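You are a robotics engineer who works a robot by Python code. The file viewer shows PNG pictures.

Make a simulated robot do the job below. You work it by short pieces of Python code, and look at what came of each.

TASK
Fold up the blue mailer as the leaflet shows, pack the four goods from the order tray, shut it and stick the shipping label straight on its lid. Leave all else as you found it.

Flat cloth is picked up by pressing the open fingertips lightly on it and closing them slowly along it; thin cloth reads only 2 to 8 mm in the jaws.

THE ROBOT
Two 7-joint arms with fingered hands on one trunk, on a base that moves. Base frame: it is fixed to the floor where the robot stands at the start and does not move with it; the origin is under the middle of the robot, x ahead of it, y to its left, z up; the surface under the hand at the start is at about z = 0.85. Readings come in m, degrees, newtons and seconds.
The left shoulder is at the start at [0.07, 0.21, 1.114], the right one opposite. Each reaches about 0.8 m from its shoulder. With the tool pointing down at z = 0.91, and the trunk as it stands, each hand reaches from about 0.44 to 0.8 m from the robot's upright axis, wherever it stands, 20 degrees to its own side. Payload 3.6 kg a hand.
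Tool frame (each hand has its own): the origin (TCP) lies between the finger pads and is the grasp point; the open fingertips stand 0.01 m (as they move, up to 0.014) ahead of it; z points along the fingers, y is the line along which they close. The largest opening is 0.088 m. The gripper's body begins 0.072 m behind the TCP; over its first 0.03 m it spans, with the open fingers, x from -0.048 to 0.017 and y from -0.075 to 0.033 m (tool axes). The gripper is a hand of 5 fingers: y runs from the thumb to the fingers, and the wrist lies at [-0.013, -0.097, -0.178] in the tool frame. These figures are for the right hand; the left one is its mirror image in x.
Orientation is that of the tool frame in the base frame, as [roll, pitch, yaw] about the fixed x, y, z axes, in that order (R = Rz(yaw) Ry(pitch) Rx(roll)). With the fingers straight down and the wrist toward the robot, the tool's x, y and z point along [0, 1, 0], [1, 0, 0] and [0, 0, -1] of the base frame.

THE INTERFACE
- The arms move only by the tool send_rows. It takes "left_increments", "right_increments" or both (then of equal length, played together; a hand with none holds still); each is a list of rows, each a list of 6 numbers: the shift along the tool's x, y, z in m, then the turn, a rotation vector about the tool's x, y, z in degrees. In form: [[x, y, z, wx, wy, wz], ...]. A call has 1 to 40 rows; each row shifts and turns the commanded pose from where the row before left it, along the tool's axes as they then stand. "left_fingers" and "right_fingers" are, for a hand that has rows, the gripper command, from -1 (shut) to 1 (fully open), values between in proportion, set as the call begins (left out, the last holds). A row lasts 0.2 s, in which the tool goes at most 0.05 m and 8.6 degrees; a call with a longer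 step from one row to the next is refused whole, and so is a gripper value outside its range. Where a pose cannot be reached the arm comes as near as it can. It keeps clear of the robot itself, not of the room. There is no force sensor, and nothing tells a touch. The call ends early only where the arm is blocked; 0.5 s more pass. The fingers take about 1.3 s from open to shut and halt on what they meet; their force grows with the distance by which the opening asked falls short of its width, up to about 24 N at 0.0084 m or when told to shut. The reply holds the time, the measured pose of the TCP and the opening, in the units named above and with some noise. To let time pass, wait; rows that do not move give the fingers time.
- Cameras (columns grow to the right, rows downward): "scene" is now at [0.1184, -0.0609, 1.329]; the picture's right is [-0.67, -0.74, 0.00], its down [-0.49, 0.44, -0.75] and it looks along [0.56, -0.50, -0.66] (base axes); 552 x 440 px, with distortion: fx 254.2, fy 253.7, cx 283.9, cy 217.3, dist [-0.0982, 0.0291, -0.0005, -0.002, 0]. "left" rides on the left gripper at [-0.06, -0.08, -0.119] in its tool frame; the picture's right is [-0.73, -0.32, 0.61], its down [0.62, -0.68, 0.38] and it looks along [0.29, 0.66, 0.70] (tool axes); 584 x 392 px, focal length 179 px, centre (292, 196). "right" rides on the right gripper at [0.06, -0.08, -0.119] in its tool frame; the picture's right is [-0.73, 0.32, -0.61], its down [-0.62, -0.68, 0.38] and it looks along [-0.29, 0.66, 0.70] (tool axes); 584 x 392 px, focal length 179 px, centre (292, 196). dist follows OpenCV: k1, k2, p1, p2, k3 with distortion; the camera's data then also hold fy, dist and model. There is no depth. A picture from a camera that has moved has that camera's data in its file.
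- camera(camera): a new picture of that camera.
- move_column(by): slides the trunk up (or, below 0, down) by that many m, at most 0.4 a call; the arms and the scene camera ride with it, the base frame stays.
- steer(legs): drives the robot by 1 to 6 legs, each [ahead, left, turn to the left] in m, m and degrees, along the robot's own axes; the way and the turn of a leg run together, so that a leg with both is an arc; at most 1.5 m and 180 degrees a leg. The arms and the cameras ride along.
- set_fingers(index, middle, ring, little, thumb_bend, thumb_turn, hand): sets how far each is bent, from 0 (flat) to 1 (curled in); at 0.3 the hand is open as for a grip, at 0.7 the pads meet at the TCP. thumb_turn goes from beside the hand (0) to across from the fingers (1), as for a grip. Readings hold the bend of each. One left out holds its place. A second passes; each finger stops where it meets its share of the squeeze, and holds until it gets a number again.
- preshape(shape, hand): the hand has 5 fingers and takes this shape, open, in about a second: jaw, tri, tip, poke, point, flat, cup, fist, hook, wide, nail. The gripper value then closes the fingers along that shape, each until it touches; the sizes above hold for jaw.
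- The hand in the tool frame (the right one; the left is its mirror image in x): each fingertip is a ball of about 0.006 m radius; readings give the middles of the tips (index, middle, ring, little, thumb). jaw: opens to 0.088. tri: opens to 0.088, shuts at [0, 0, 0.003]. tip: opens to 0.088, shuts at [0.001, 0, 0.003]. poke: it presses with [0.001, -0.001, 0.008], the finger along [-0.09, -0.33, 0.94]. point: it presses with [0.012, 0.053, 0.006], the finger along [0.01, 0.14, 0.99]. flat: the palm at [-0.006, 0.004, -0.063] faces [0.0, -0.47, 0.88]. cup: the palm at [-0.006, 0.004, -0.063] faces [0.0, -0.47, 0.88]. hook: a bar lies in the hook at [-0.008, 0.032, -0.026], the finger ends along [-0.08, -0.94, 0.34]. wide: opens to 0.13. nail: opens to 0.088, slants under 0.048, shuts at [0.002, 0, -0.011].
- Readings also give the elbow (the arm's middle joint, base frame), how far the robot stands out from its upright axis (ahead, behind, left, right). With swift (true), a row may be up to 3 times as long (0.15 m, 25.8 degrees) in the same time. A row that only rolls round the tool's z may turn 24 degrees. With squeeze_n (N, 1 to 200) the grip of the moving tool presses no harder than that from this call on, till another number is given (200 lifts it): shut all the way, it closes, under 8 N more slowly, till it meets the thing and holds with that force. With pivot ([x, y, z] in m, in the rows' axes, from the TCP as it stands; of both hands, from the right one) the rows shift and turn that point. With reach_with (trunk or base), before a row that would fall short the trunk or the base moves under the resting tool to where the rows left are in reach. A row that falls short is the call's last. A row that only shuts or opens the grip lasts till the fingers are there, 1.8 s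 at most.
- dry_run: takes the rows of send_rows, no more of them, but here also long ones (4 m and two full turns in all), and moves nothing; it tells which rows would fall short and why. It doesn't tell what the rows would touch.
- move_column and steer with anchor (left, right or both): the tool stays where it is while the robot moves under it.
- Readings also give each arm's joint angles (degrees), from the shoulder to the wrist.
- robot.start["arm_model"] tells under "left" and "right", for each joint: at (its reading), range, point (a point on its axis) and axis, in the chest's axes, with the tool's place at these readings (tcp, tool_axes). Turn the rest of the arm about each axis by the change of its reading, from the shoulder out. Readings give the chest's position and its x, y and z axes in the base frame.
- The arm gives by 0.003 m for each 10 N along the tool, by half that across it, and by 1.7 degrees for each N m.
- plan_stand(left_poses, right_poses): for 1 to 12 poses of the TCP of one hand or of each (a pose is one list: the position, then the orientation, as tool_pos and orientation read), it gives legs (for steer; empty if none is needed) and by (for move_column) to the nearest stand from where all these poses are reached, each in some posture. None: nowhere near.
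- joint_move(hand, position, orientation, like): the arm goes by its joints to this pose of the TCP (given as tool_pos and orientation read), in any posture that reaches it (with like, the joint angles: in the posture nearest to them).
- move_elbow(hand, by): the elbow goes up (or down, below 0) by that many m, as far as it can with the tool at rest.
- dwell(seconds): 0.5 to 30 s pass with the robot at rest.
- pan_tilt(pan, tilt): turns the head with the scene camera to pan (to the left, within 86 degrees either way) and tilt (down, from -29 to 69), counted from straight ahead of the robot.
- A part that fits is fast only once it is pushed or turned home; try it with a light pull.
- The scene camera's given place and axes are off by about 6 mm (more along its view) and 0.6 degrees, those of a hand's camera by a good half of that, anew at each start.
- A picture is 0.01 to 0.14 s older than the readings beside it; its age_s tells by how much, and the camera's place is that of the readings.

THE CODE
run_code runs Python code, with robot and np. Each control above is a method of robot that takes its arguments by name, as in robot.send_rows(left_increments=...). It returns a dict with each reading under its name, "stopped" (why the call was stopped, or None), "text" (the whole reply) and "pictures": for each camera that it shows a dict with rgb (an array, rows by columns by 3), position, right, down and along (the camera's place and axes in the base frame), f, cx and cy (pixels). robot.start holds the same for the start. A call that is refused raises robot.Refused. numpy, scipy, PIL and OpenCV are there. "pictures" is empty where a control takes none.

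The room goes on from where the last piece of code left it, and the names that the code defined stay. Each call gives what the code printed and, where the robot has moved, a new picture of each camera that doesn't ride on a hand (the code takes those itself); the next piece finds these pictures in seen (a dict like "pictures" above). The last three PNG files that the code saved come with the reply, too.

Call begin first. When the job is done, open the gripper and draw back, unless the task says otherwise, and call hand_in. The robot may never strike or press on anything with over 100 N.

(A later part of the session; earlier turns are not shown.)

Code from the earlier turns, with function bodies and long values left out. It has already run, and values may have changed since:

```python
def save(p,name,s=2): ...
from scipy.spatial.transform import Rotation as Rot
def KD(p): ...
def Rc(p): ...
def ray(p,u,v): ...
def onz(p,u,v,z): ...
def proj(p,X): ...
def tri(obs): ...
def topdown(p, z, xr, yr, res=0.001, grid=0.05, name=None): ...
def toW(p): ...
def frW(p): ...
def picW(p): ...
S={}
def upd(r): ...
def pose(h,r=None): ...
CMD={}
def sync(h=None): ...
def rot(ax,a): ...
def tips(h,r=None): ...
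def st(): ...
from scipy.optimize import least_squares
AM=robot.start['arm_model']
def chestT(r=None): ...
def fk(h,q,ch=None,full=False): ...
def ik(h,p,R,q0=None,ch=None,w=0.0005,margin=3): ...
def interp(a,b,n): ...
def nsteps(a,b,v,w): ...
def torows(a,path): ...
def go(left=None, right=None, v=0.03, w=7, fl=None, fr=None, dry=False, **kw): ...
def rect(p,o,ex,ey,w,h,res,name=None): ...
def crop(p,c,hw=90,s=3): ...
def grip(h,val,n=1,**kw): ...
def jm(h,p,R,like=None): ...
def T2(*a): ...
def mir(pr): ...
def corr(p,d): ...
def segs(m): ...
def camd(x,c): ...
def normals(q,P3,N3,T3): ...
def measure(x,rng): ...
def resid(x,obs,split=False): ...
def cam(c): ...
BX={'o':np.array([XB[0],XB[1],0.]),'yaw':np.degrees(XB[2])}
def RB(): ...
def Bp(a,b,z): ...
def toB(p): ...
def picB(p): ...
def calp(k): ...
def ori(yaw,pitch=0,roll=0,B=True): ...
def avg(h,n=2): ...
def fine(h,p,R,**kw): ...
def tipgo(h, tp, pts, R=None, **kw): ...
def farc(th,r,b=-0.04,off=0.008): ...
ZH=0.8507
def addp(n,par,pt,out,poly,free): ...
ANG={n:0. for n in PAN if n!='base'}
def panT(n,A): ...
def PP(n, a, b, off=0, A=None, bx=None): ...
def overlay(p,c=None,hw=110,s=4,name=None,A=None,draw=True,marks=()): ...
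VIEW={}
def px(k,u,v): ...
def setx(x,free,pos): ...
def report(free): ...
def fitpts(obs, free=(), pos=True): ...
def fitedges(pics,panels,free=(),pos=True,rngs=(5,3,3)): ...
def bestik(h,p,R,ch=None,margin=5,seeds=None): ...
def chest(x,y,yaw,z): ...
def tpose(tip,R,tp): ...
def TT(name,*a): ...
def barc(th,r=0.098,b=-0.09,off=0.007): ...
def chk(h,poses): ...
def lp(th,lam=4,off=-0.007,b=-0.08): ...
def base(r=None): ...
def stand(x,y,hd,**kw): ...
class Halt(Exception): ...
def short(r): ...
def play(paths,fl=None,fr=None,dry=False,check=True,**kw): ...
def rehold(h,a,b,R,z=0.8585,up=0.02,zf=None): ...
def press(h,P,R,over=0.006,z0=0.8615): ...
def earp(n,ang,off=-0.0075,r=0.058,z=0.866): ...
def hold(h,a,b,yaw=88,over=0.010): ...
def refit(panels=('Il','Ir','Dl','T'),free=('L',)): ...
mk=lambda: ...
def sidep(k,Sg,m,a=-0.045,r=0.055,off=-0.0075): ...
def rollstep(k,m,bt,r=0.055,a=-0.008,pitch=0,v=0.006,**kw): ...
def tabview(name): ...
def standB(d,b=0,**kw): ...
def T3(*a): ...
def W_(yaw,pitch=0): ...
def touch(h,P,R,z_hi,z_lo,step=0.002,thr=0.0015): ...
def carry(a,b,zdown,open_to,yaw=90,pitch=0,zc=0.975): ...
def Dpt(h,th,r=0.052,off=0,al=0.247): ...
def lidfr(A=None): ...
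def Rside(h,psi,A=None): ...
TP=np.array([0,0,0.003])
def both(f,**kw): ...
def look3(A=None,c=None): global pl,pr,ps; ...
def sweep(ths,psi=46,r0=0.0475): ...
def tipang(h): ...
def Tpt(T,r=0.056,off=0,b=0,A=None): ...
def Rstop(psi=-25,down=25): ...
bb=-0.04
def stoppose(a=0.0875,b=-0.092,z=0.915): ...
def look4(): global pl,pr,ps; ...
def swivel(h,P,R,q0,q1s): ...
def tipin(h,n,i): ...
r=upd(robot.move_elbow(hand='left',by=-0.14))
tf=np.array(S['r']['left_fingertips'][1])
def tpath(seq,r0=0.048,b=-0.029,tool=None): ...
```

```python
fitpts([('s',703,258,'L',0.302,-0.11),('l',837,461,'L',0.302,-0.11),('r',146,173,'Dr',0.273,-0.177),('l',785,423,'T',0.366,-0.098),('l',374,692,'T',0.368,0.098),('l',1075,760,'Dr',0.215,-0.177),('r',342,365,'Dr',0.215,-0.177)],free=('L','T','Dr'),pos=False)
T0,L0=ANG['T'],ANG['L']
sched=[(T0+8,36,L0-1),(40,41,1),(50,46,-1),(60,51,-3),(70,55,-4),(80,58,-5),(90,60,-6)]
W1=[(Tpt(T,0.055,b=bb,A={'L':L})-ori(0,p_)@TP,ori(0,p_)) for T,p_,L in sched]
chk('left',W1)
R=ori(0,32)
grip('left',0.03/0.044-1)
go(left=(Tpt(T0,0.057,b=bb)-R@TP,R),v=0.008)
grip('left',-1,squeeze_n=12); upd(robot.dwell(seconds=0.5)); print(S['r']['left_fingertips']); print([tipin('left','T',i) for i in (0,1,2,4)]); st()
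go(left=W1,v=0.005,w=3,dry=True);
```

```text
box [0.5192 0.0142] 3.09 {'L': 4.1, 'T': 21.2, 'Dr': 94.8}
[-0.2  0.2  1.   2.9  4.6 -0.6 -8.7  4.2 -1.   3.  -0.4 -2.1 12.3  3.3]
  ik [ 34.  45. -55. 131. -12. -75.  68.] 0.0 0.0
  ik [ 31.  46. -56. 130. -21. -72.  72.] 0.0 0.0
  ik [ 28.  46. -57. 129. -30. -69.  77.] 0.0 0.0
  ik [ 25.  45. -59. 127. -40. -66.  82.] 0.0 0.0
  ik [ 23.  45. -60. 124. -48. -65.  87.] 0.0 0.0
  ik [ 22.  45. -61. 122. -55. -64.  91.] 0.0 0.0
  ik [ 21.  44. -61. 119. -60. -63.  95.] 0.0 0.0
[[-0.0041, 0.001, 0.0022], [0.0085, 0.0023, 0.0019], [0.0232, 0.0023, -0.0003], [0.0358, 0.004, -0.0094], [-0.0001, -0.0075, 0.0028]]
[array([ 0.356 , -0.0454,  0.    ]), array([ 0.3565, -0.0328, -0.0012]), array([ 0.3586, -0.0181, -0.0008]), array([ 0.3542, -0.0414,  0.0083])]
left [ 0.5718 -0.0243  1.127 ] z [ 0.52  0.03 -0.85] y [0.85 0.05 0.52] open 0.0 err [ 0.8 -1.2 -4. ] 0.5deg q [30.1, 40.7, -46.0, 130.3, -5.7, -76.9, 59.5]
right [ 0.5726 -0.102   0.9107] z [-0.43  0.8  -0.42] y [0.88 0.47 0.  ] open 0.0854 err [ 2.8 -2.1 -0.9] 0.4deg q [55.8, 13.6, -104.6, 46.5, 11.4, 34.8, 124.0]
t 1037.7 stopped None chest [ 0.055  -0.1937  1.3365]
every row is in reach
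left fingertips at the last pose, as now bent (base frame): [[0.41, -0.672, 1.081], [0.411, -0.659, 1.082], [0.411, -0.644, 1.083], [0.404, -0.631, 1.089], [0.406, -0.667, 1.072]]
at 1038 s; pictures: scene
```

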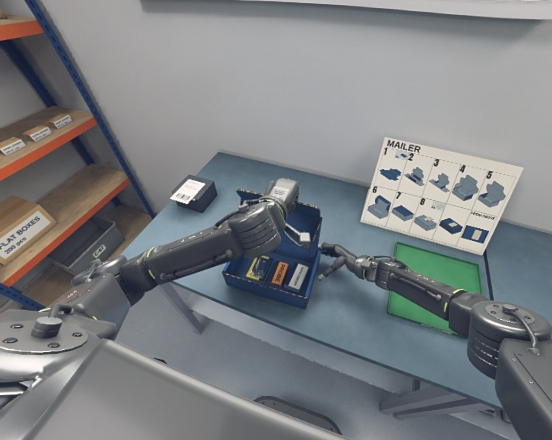

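```python
go(left=W1,v=0.006,w=3); st()
ANG.update(T=85,L=-4); print([tipin('left','T',i) for i in (0,1,2,4)])
look4()
back=[(Tpt(T,0.053,b=bb,A={'L':L})-ori(0,p_)@TP,ori(0,p_)) for T,p_,L in [(75,56,-2),(62,53,1),(52,50,3)]]
go(left=back,v=0.008,w=3)
```

```text
left [ 0.5643 -0.0238  1.086 ] z [ 0.87  0.05 -0.49] y [0.49 0.02 0.87] open 0.0 err [ 0.1 -0.3  2.1] 0.8deg q [11.9, 39.6, -50.2, 118.8, -63.3, -55.7, 91.2]
right [ 0.5712 -0.1018  0.9109] z [-0.43  0.8  -0.42] y [0.88 0.47 0.  ] open 0.0854 err [ 1.4 -1.9 -0.7] 0.5deg q [55.7, 13.2, -104.7, 45.6, 11.4, 35.3, 124.1]
t 1041.0 stopped None chest [ 0.0513 -0.1941  1.3359]
[array([ 0.3489, -0.0452, -0.003 ]), array([ 0.3509, -0.032 , -0.0043]), array([ 0.3535, -0.0161, -0.0043]), array([ 0.3548, -0.042 ,  0.007 ])]
at 1043 s; pictures: scene, s.png, r.png, l.png
```

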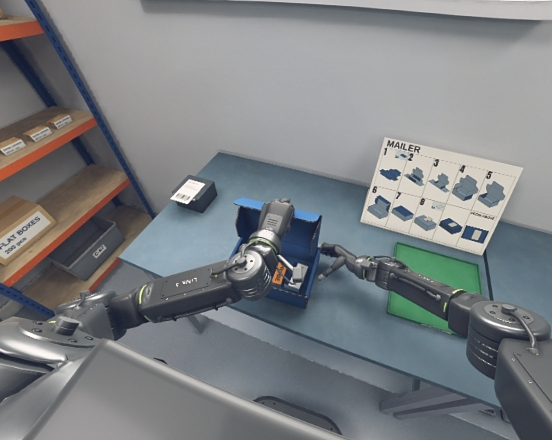

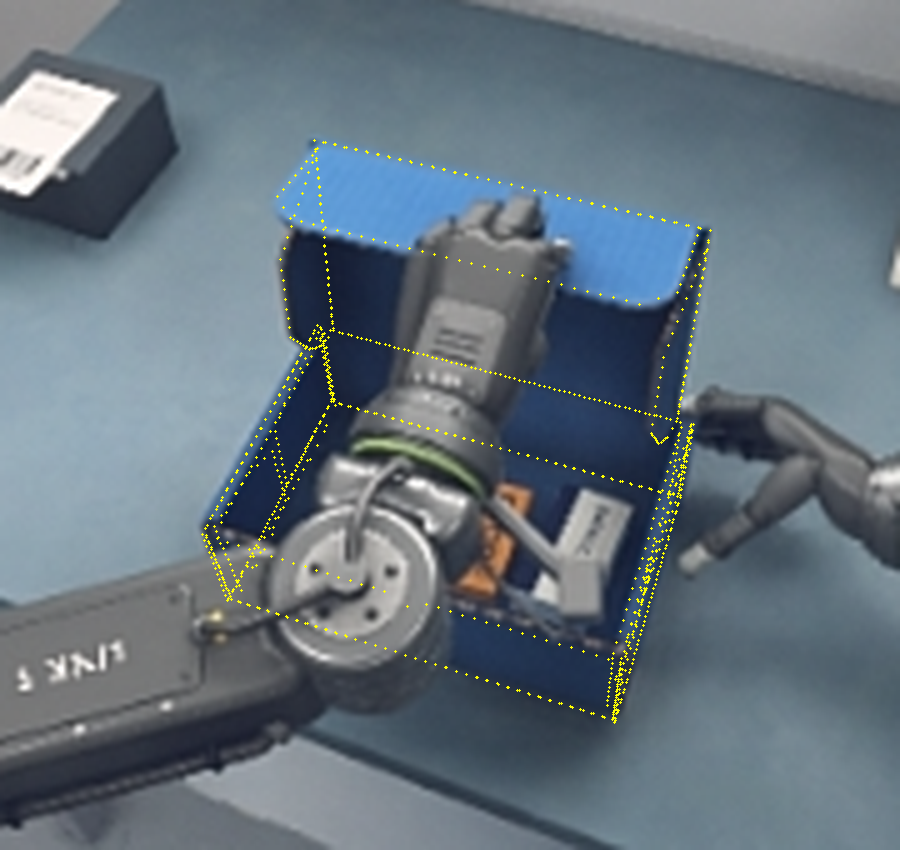

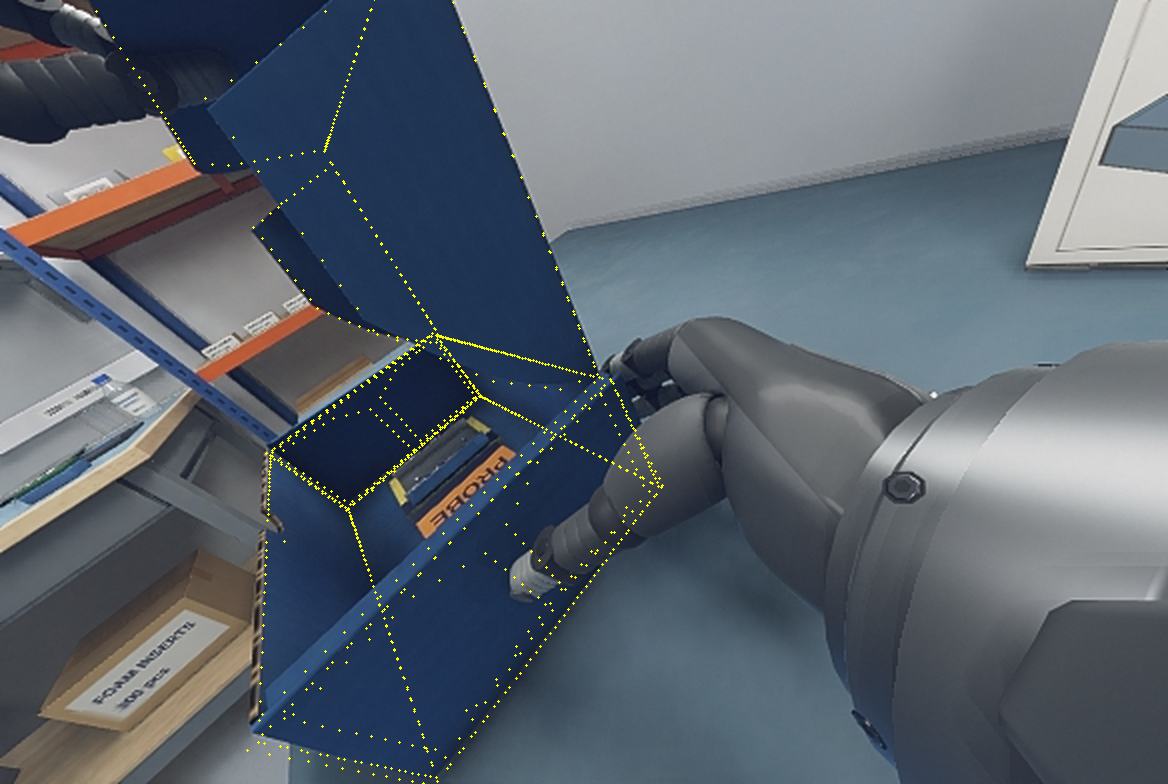

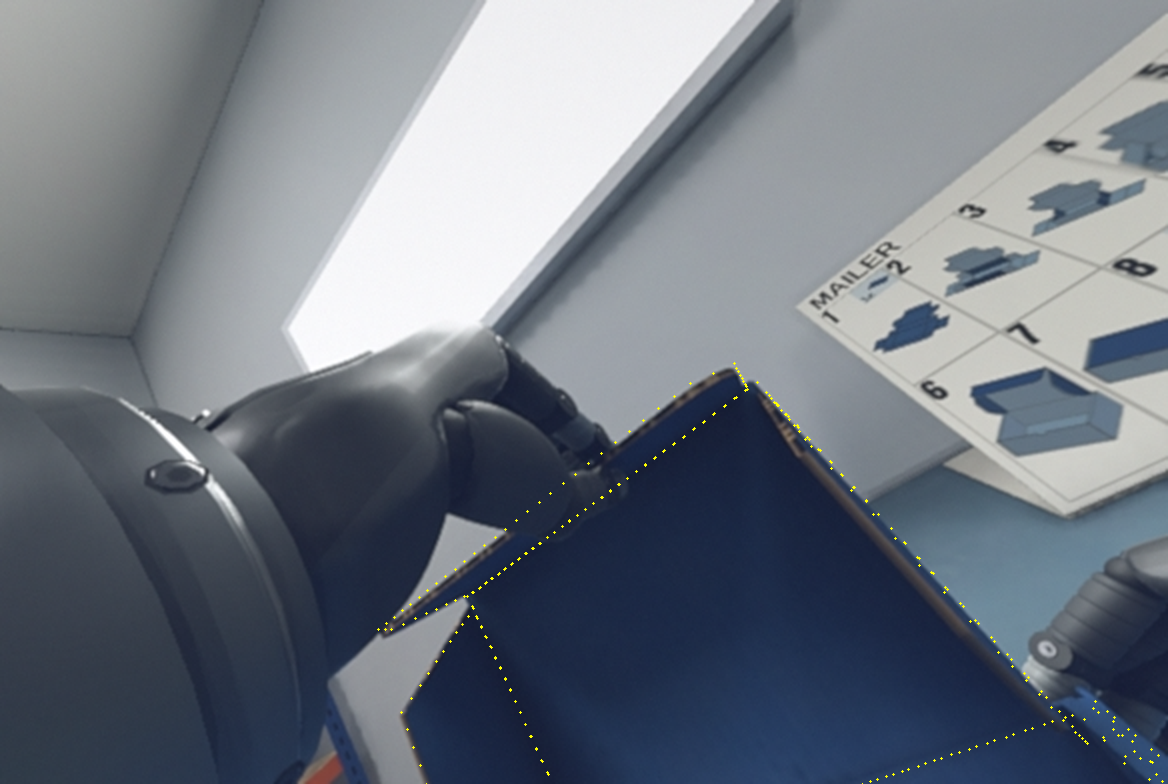

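```python
upd(robot.set_fingers(thumb_bend=0.35,hand='left')); tf=np.array(S['r']['left_fingertips'][1]); print(tf)
go(left=tpath([(56,10,50,0.047),(60,20,50,0.046),(63,30,50,0.045),(65,40,50,0.044)]),v=0.008,w=3); st()
ANG.update(T=65,L=40); print(tipin('left','T',1))
look4()
```

```text
[0.0089 0.0045 0.0018]
left [ 0.4603 -0.0263  1.0388] z [ 0.77  0.04 -0.64] y [0.64 0.03 0.77] open 0.0322 err [ 0.3  0.7 -0.6] 0.2deg q [-1.5, 46.4, -55.0, 131.2, -63.8, -64.6, 88.8]
right [ 0.5717 -0.1017  0.9102] z [-0.43  0.8  -0.42] y [0.88 0.47 0.  ] open 0.0854 err [ 1.9 -1.8 -1.4] 0.4deg q [55.8, 13.5, -104.7, 46.1, 11.4, 35.1, 124.1]
t 1047.7 stopped None chest [ 0.0529 -0.1926  1.3355]
[ 0.3455 -0.028  -0.0055]
at 1048 s; pictures: scene, s.png, r.png, l.png
```

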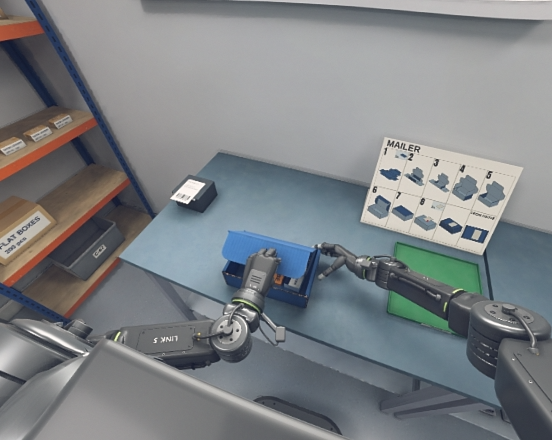

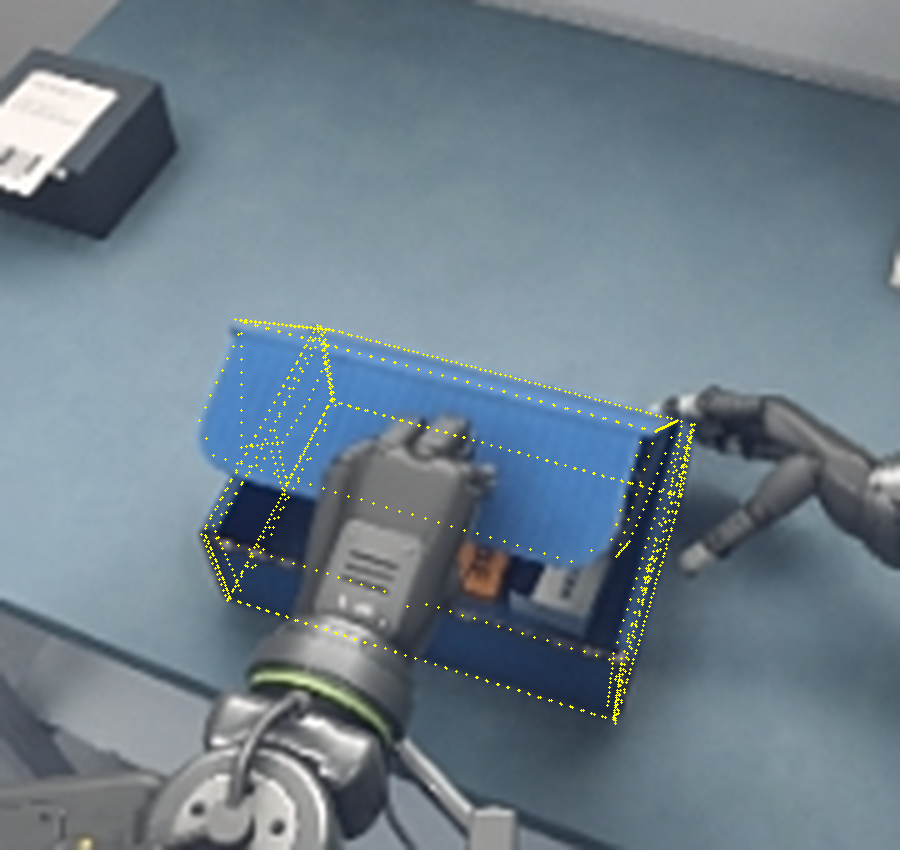

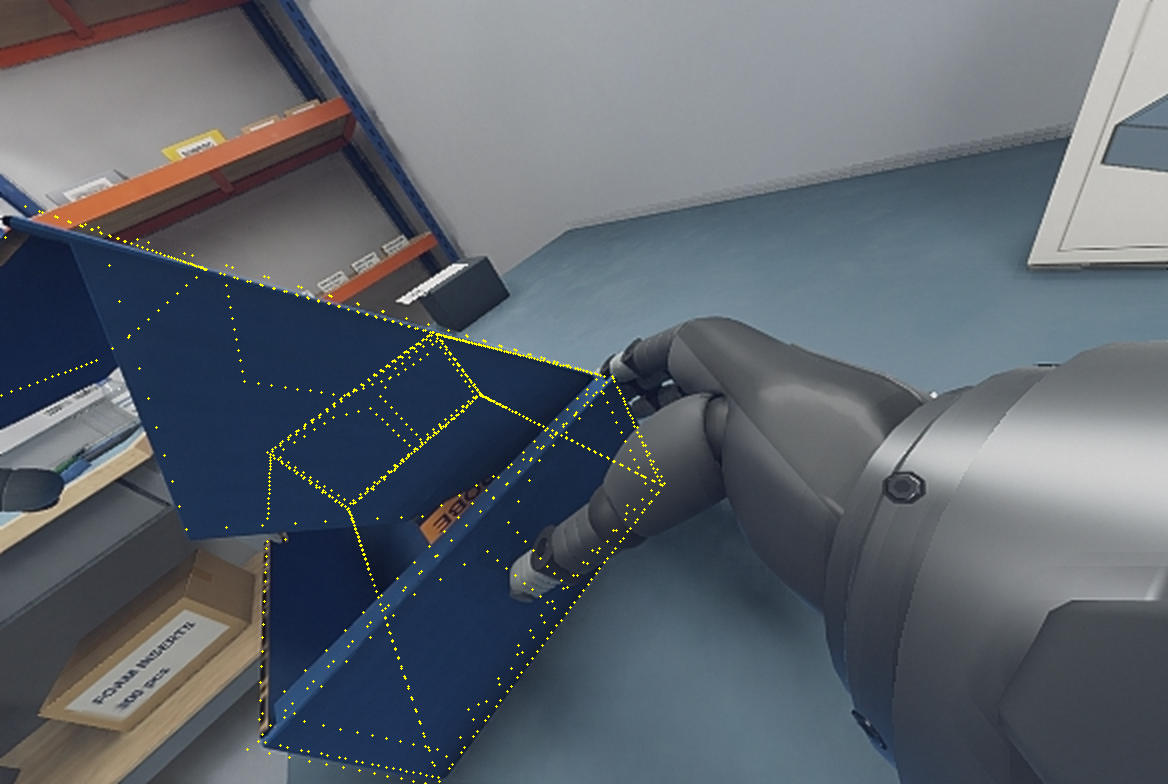

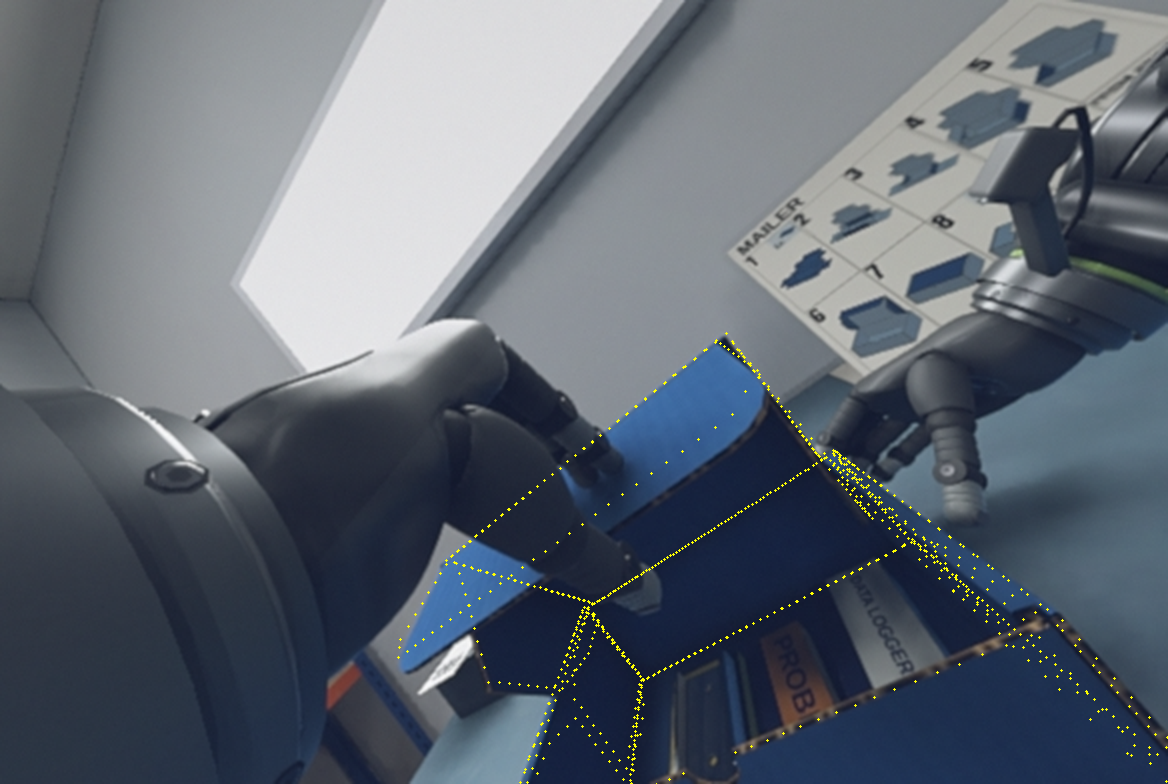

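```python
go(left=tpath([(66,48,50,0.044),(66,55,50,0.043)]),v=0.008,w=3); st()
ANG.update(T=67,L=56)
pl=cam('left'); overlay(pl,PP('Dl',0.2,0.15),(70,50),8,name='l.png',draw=False);
pr=cam('right'); overlay(pr,None,s=2,name='r.png');
ps=cam('scene'); overlay(ps,Bp(0.0,0,0.95),(75,65),7,'s.png',draw=False);
```

```text
left [ 0.4355 -0.0289  0.9988] z [ 0.77  0.04 -0.64] y [0.64 0.03 0.77] open 0.0343 err [-0.7 -0.7 -1.2] 0.2deg q [-6.0, 45.2, -57.4, 125.5, -73.1, -64.5, 96.3]
right [ 0.5715 -0.1016  0.9103] z [-0.43  0.8  -0.42] y [0.88 0.47 0.  ] open 0.0854 err [ 1.7 -1.7 -1.3] 0.4deg q [55.8, 13.4, -104.7, 46.1, 11.4, 35.1, 124.1]
t 1049.7 stopped None chest [ 0.0526 -0.1923  1.3355]
at 1050 s; pictures: scene, l.png, r.png, s.png
```

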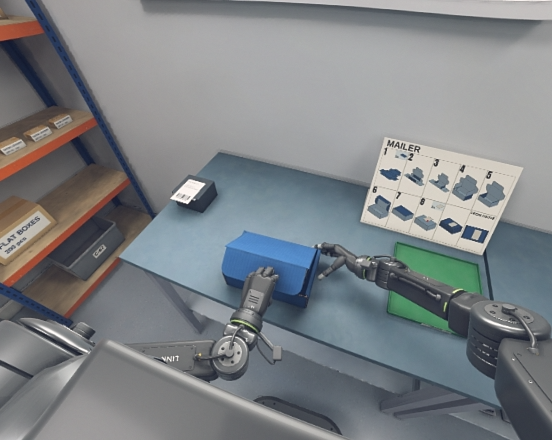

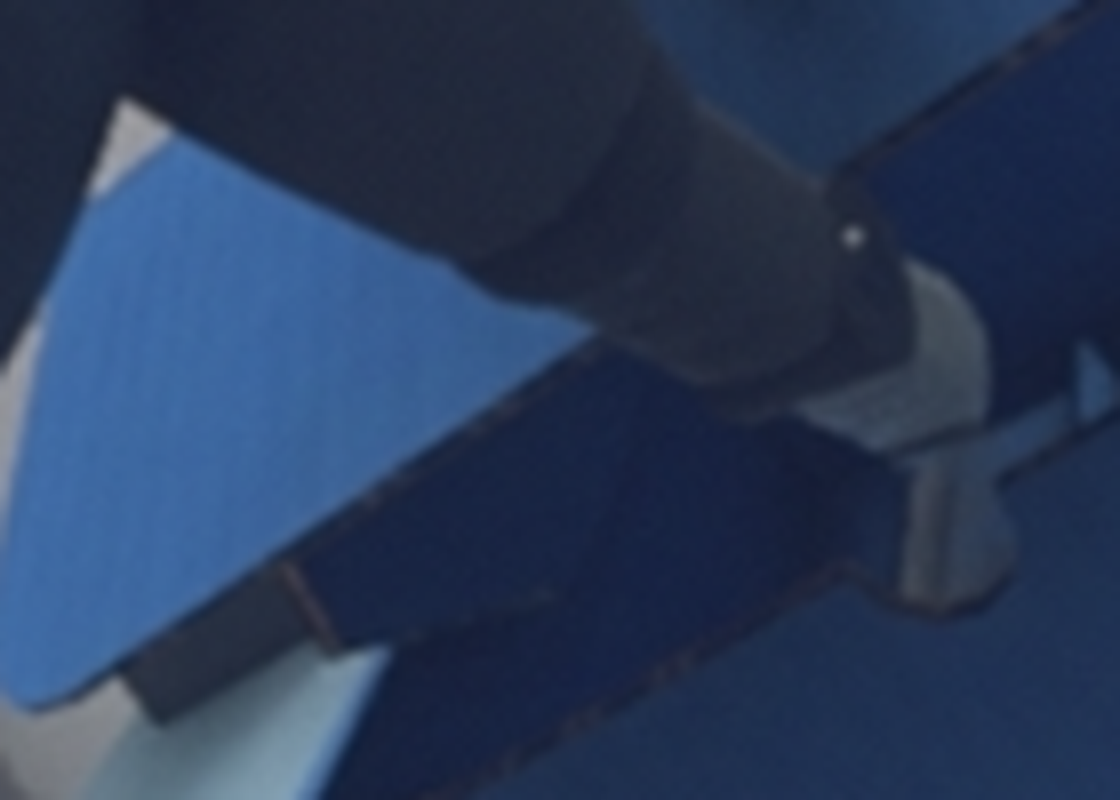

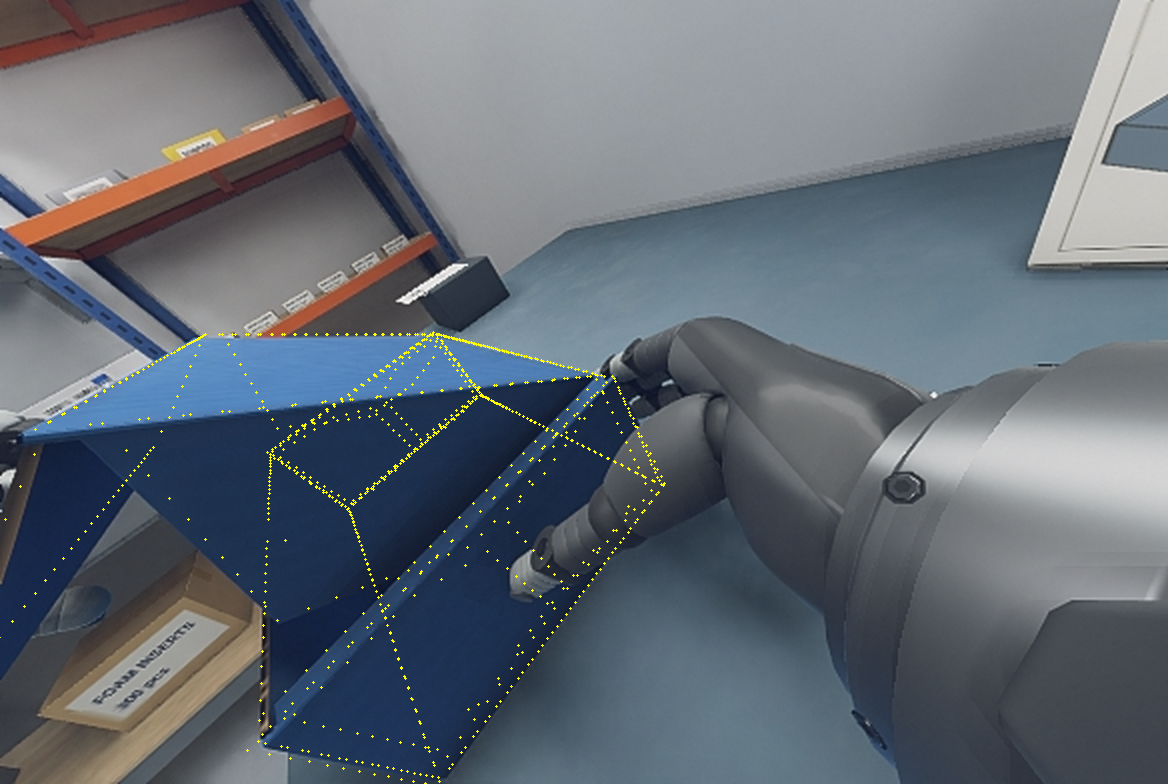

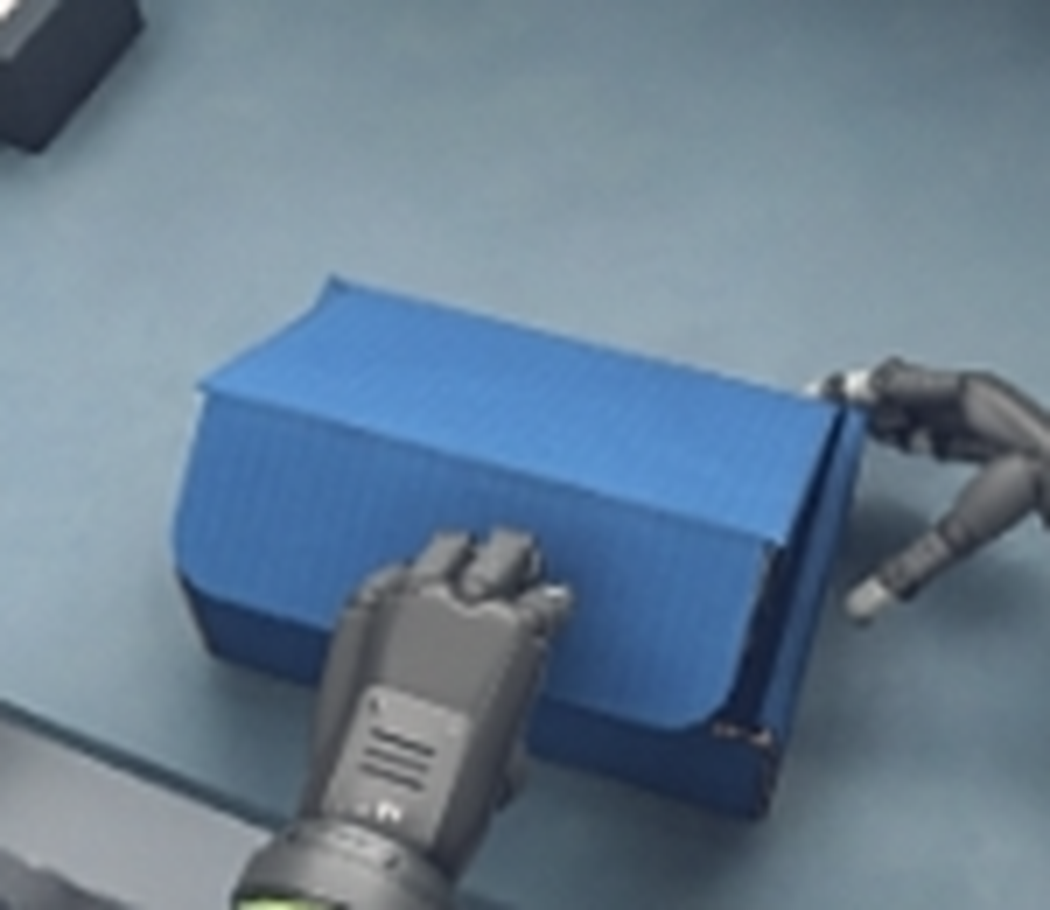

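```python
go(left=tpath([(63,63,50,0.040),(60,72,50,0.037)]),v=0.008,w=3); st()
ANG.update(T=62,L=72)
pr=cam('right'); overlay(pr,None,s=2,name='q.png');
upd(robot.dwell(seconds=3))
go(left=tpath([(62,63,48,0.04),(60,52,46,0.043),(56,42,44,0.045),(52,32,40,0.05),(48,24,36,0.06)]),v=0.01,w=3); st()
upd(robot.dwell(seconds=1))
ANG.update(T=52,L=35)
pr=cam('right'); overlay(pr,None,s=2,name='r.png');
pl=cam('left'); overlay(pl,None,s=2,name='l.png');
ps=cam('scene')
```

```text
left [ 0.4227 -0.0292  0.956 ] z [ 0.77  0.04 -0.64] y [0.64 0.03 0.77] open 0.0343 err [-0.6 -0.3 -1.6] 0.2deg q [-7.8, 43.0, -59.2, 117.2, -80.1, -64.1, 104.4]
right [ 0.5716 -0.1017  0.9103] z [-0.43  0.8  -0.42] y [0.88 0.47 0.  ] open 0.0854 err [ 1.8 -1.8 -1.3] 0.4deg q [55.8, 13.4, -104.7, 46.1, 11.4, 35.1, 124.2]
t 1051.4 stopped None chest [ 0.0526 -0.1926  1.3355]
left [ 0.4884 -0.0255  1.0902] z [ 0.59  0.03 -0.81] y [0.81 0.05 0.59] open 0.0327 err [ 2.4  0.1 -1.2] 0.3deg q [7.1, 43.0, -44.1, 141.4, -27.3, -72.9, 63.2]
right [ 0.5718 -0.1015  0.9101] z [-0.43  0.8  -0.42] y [0.88 0.47 0.  ] open 0.0854 err [ 2.  -1.6 -1.5] 0.4deg q [55.9, 13.6, -104.7, 46.4, 11.4, 34.9, 124.1]
t 1058.6 stopped None chest [ 0.0538 -0.1924  1.3358]
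at 1060 s; pictures: scene, q.png, r.png, l.png
```

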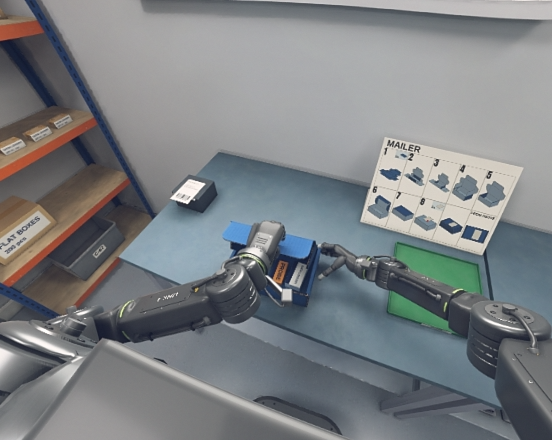

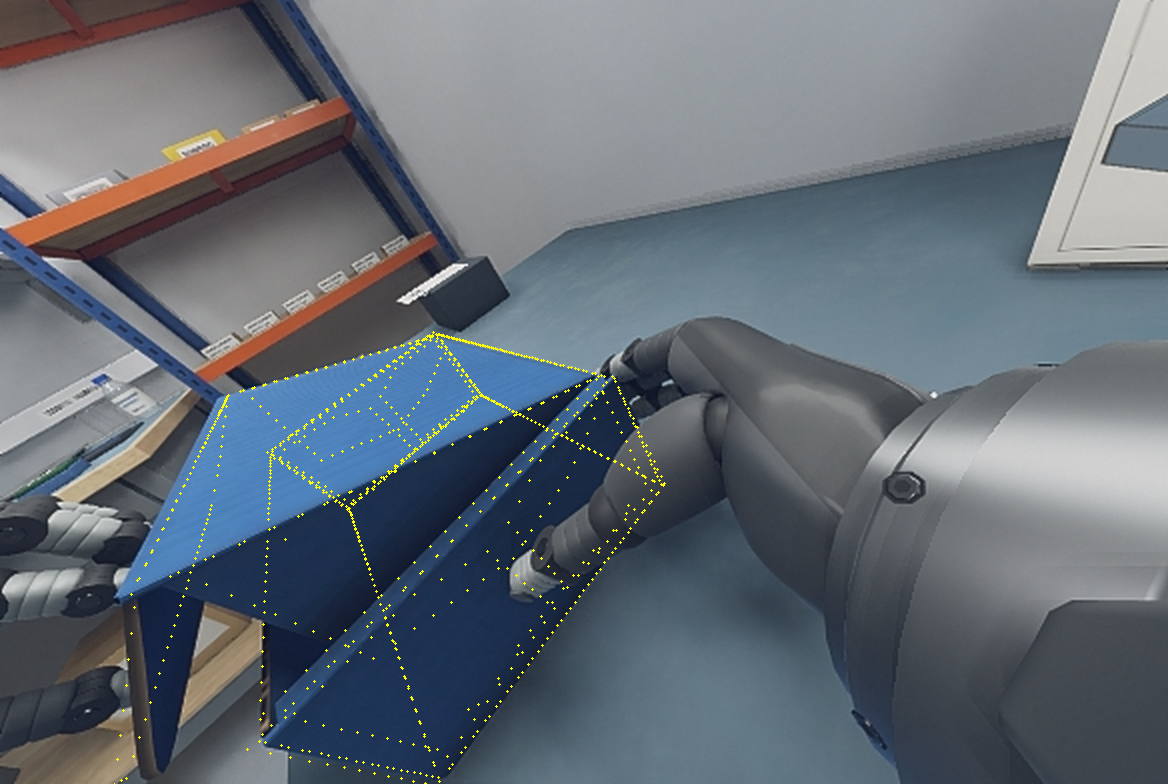

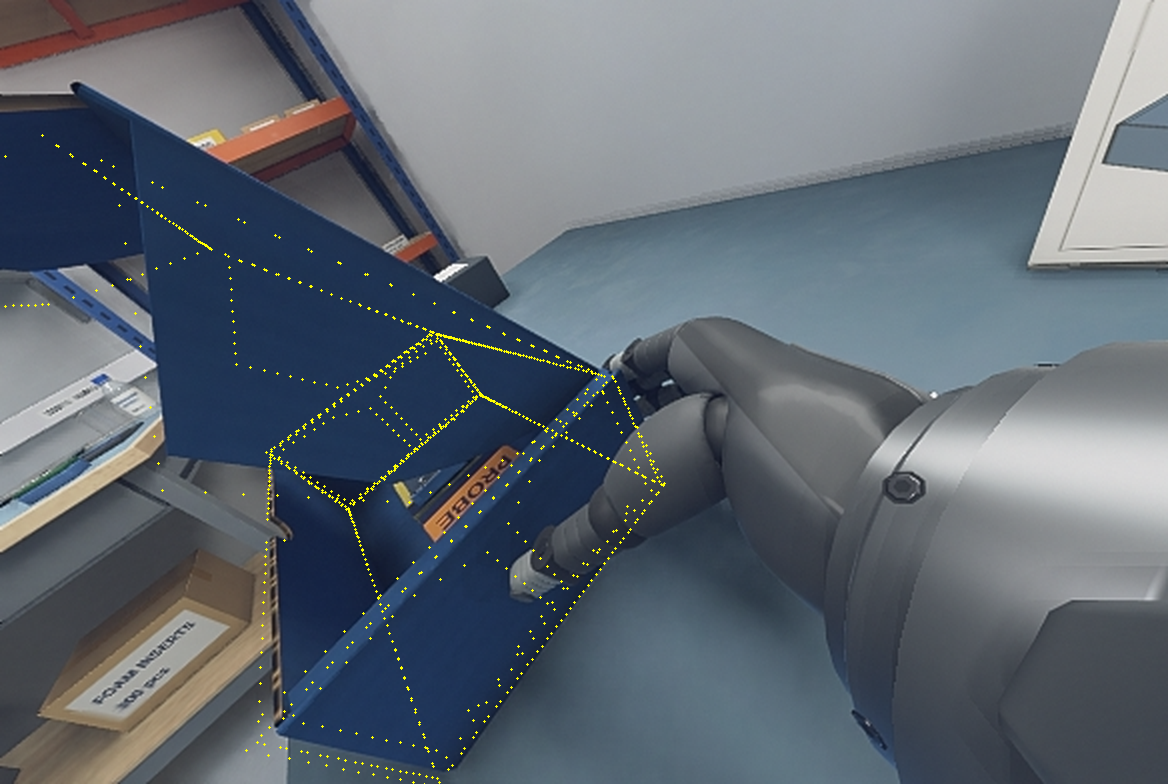

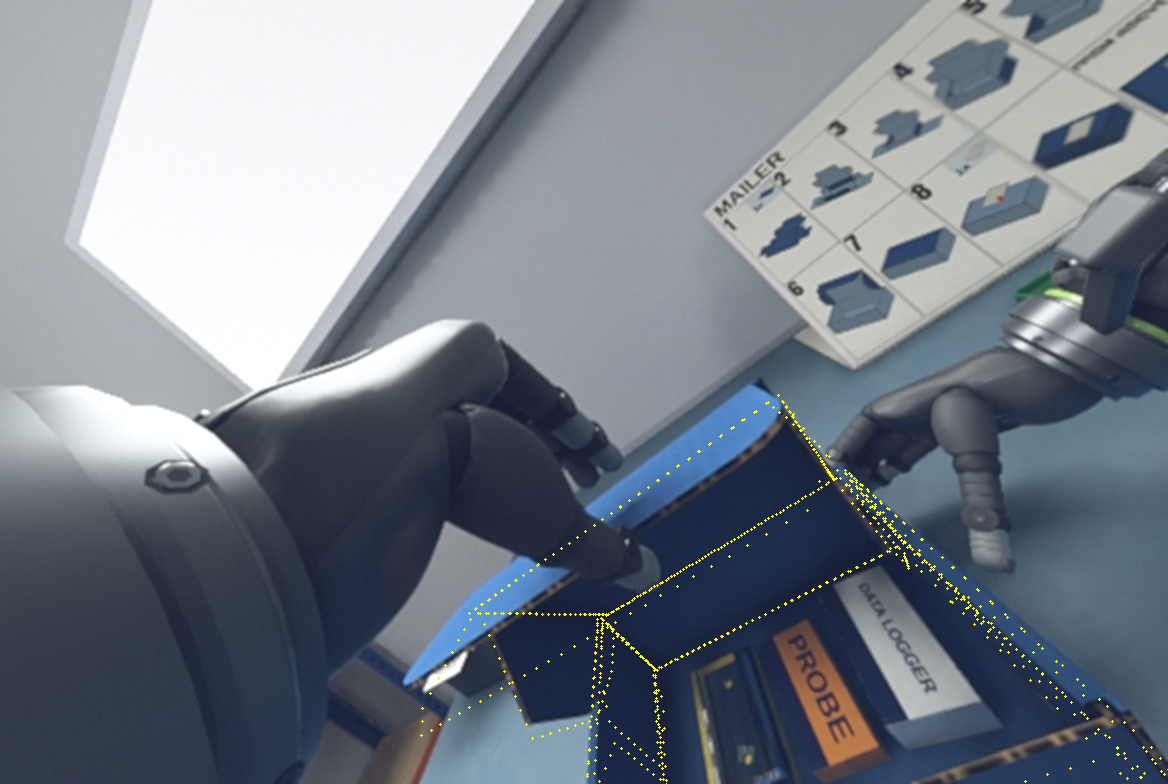

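```python
VIEW['s']=(ps,0,0,1)
ANG.update(L=29,T=52)
fitpts([('r',77,84,'L',0.302,-0.11),('l',758,378,'L',0.302,-0.11),('r',168,455,'Dr',0.273,-0.177),('l',528,722,'Dl',0.273,0.177),('l',404,684,'T',0.368,0.098),('r',280,735,'Sr',-0.078,-0.199),('r',447,772,'base',-0.078,-0.1205),('r',274,456,'Sl',-0.078,0.199),('r',614,374,'Sr',0.078,-0.199),('l',1125,703,'Sr',-0.078,-0.199)],free=('L','T','Dr','Dl'))
print([tipin('left','T',i) for i in (0,1,2,4)]); print(np.round([toB(t) for t in tips('right')],4))
overlay(ps,Bp(0.0,0,0.95),(75,65),7,'s.png');
```

```text
box [0.523  0.0135] 4.24 {'L': 32.4, 'T': 44.4, 'Dr': 90.8, 'Dl': 96.7}
[ 9.1  1.7  3.6  1.   2.6  1.5  0.1  0.1  1.1 -0.8 -5.6 -0.1  2.   2.2 -3.  -1.9  2.9 -3.6  3.9  8. ]
[array([ 0.3461, -0.0402, -0.0231]), array([ 0.3461, -0.0269, -0.0241]), array([ 0.3482, -0.0118, -0.0257]), array([ 0.3735, -0.0323,  0.0115])]
[[ 0.0835 -0.0946  0.9142]
 [ 0.0845 -0.099   0.9006]
 [ 0.0912 -0.107   0.8891]
 [ 0.096  -0.127   0.8837]
 [-0.0065 -0.1373  0.9096]]
at 1060 s; pictures: s.png
```

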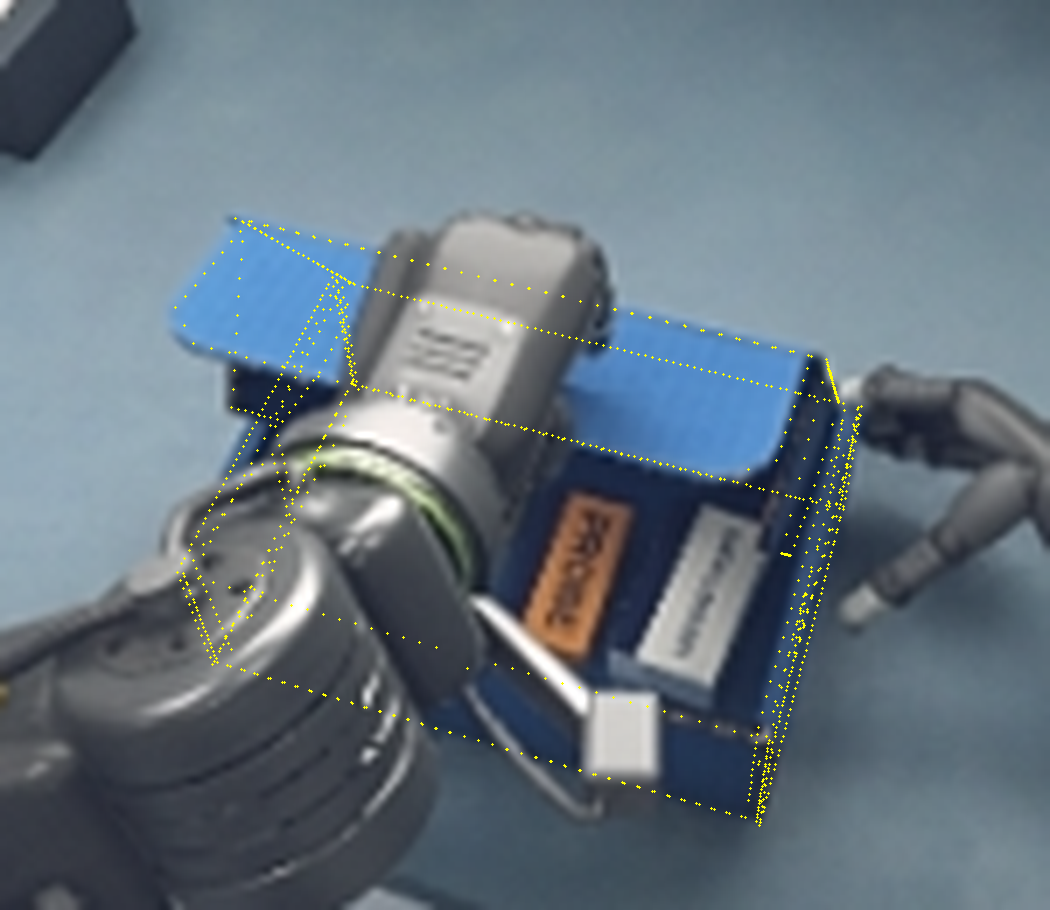

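```python
upd(robot.set_fingers(thumb_bend=0.12,hand='left')); print(S['r']['left_fingertips'][4])
go(left=[(CMD['left'][0]+RB()@[-0.012,0,0.0],ori(0,32))],v=0.008,w=3)
go(left=[(CMD['left'][0]+RB()@[0.0,0,0.035],ori(0,5))],v=0.008,w=4); st()
print([tipin('left','T',i) for i in (0,1,2,4)])
look4()
```

```text
[0.0049, -0.0487, 0.0011]
Traceback (most recent call last):
  File "code138", line 3, in <module>
    go(left=[(CMD['left'][0]+RB()@[0.0,0,0.035],ori(0,5))],v=0.008,w=4); st()
    ~~^^^^^^^^^^^^^^^^^^^^^^^^^^^^^^^^^^^^^^^^^^^^^^^^^^^^^^^^^^^^^^^^^
  File "code7", line 63, in go
    return play(paths,fl,fr,dry,**kw)
  File "code51", line 7, in play
    if 'every row is in reach' not in r or any(('would' in k) for k in r): raise Halt('DRY: '+r['text'].split('fingertips')[0])
                                                                           ^^^^^^^^^^^^^^^^^^^^^^^^^^^^^^^^^^^^^^^^^^^^^^^^^^^^
Halt: DRY: left hand would fall short: row 1, 2, 3, 5, 6, 7 (row 1: joint 4, 6 at its end (1 is at the shoulder); short by 0.003 m and 2.0 degrees; another posture of the arm reaches the last pose; with reach_with the robot looks for a place from which the rows are in reach)
left
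at 1062 s; pictures: scene
```

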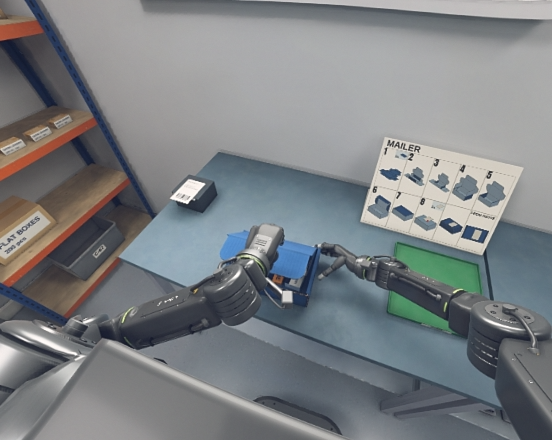

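```python
st(); print(S['r']['left_fingertips'],S['r']['left_bend'])
ANG.update(L=40,T=52,Dr=96)
look4()
```

```text
left [ 0.4752 -0.0265  1.0876] z [ 0.53  0.04 -0.85] y [0.85 0.06 0.53] open 0.0445 err [ 1.1 -0.  -3.8] 0.2deg q [4.8, 39.8, -40.7, 143.9, -23.2, -77.1, 57.2]
right [ 0.5718 -0.1015  0.91  ] z [-0.43  0.8  -0.42] y [0.88 0.47 0.  ] open 0.0854 err [ 2.  -1.6 -1.6] 0.4deg q [55.9, 13.6, -104.7, 46.4, 11.4, 34.9, 124.1]
t 1062.2 stopped None chest [ 0.0537 -0.1924  1.3357]
[[-0.0041, 0.0035, 0.0037], [0.0092, 0.0041, 0.0029], [0.0243, 0.0039, 0.0001], [0.0351, 0.0016, -0.0103], [0.0069, -0.0554, -0.0012]] [0.69, 0.71, 0.71, 0.72, 0.35, 1.0]
at 1062 s; pictures: s.png, r.png, l.png
```

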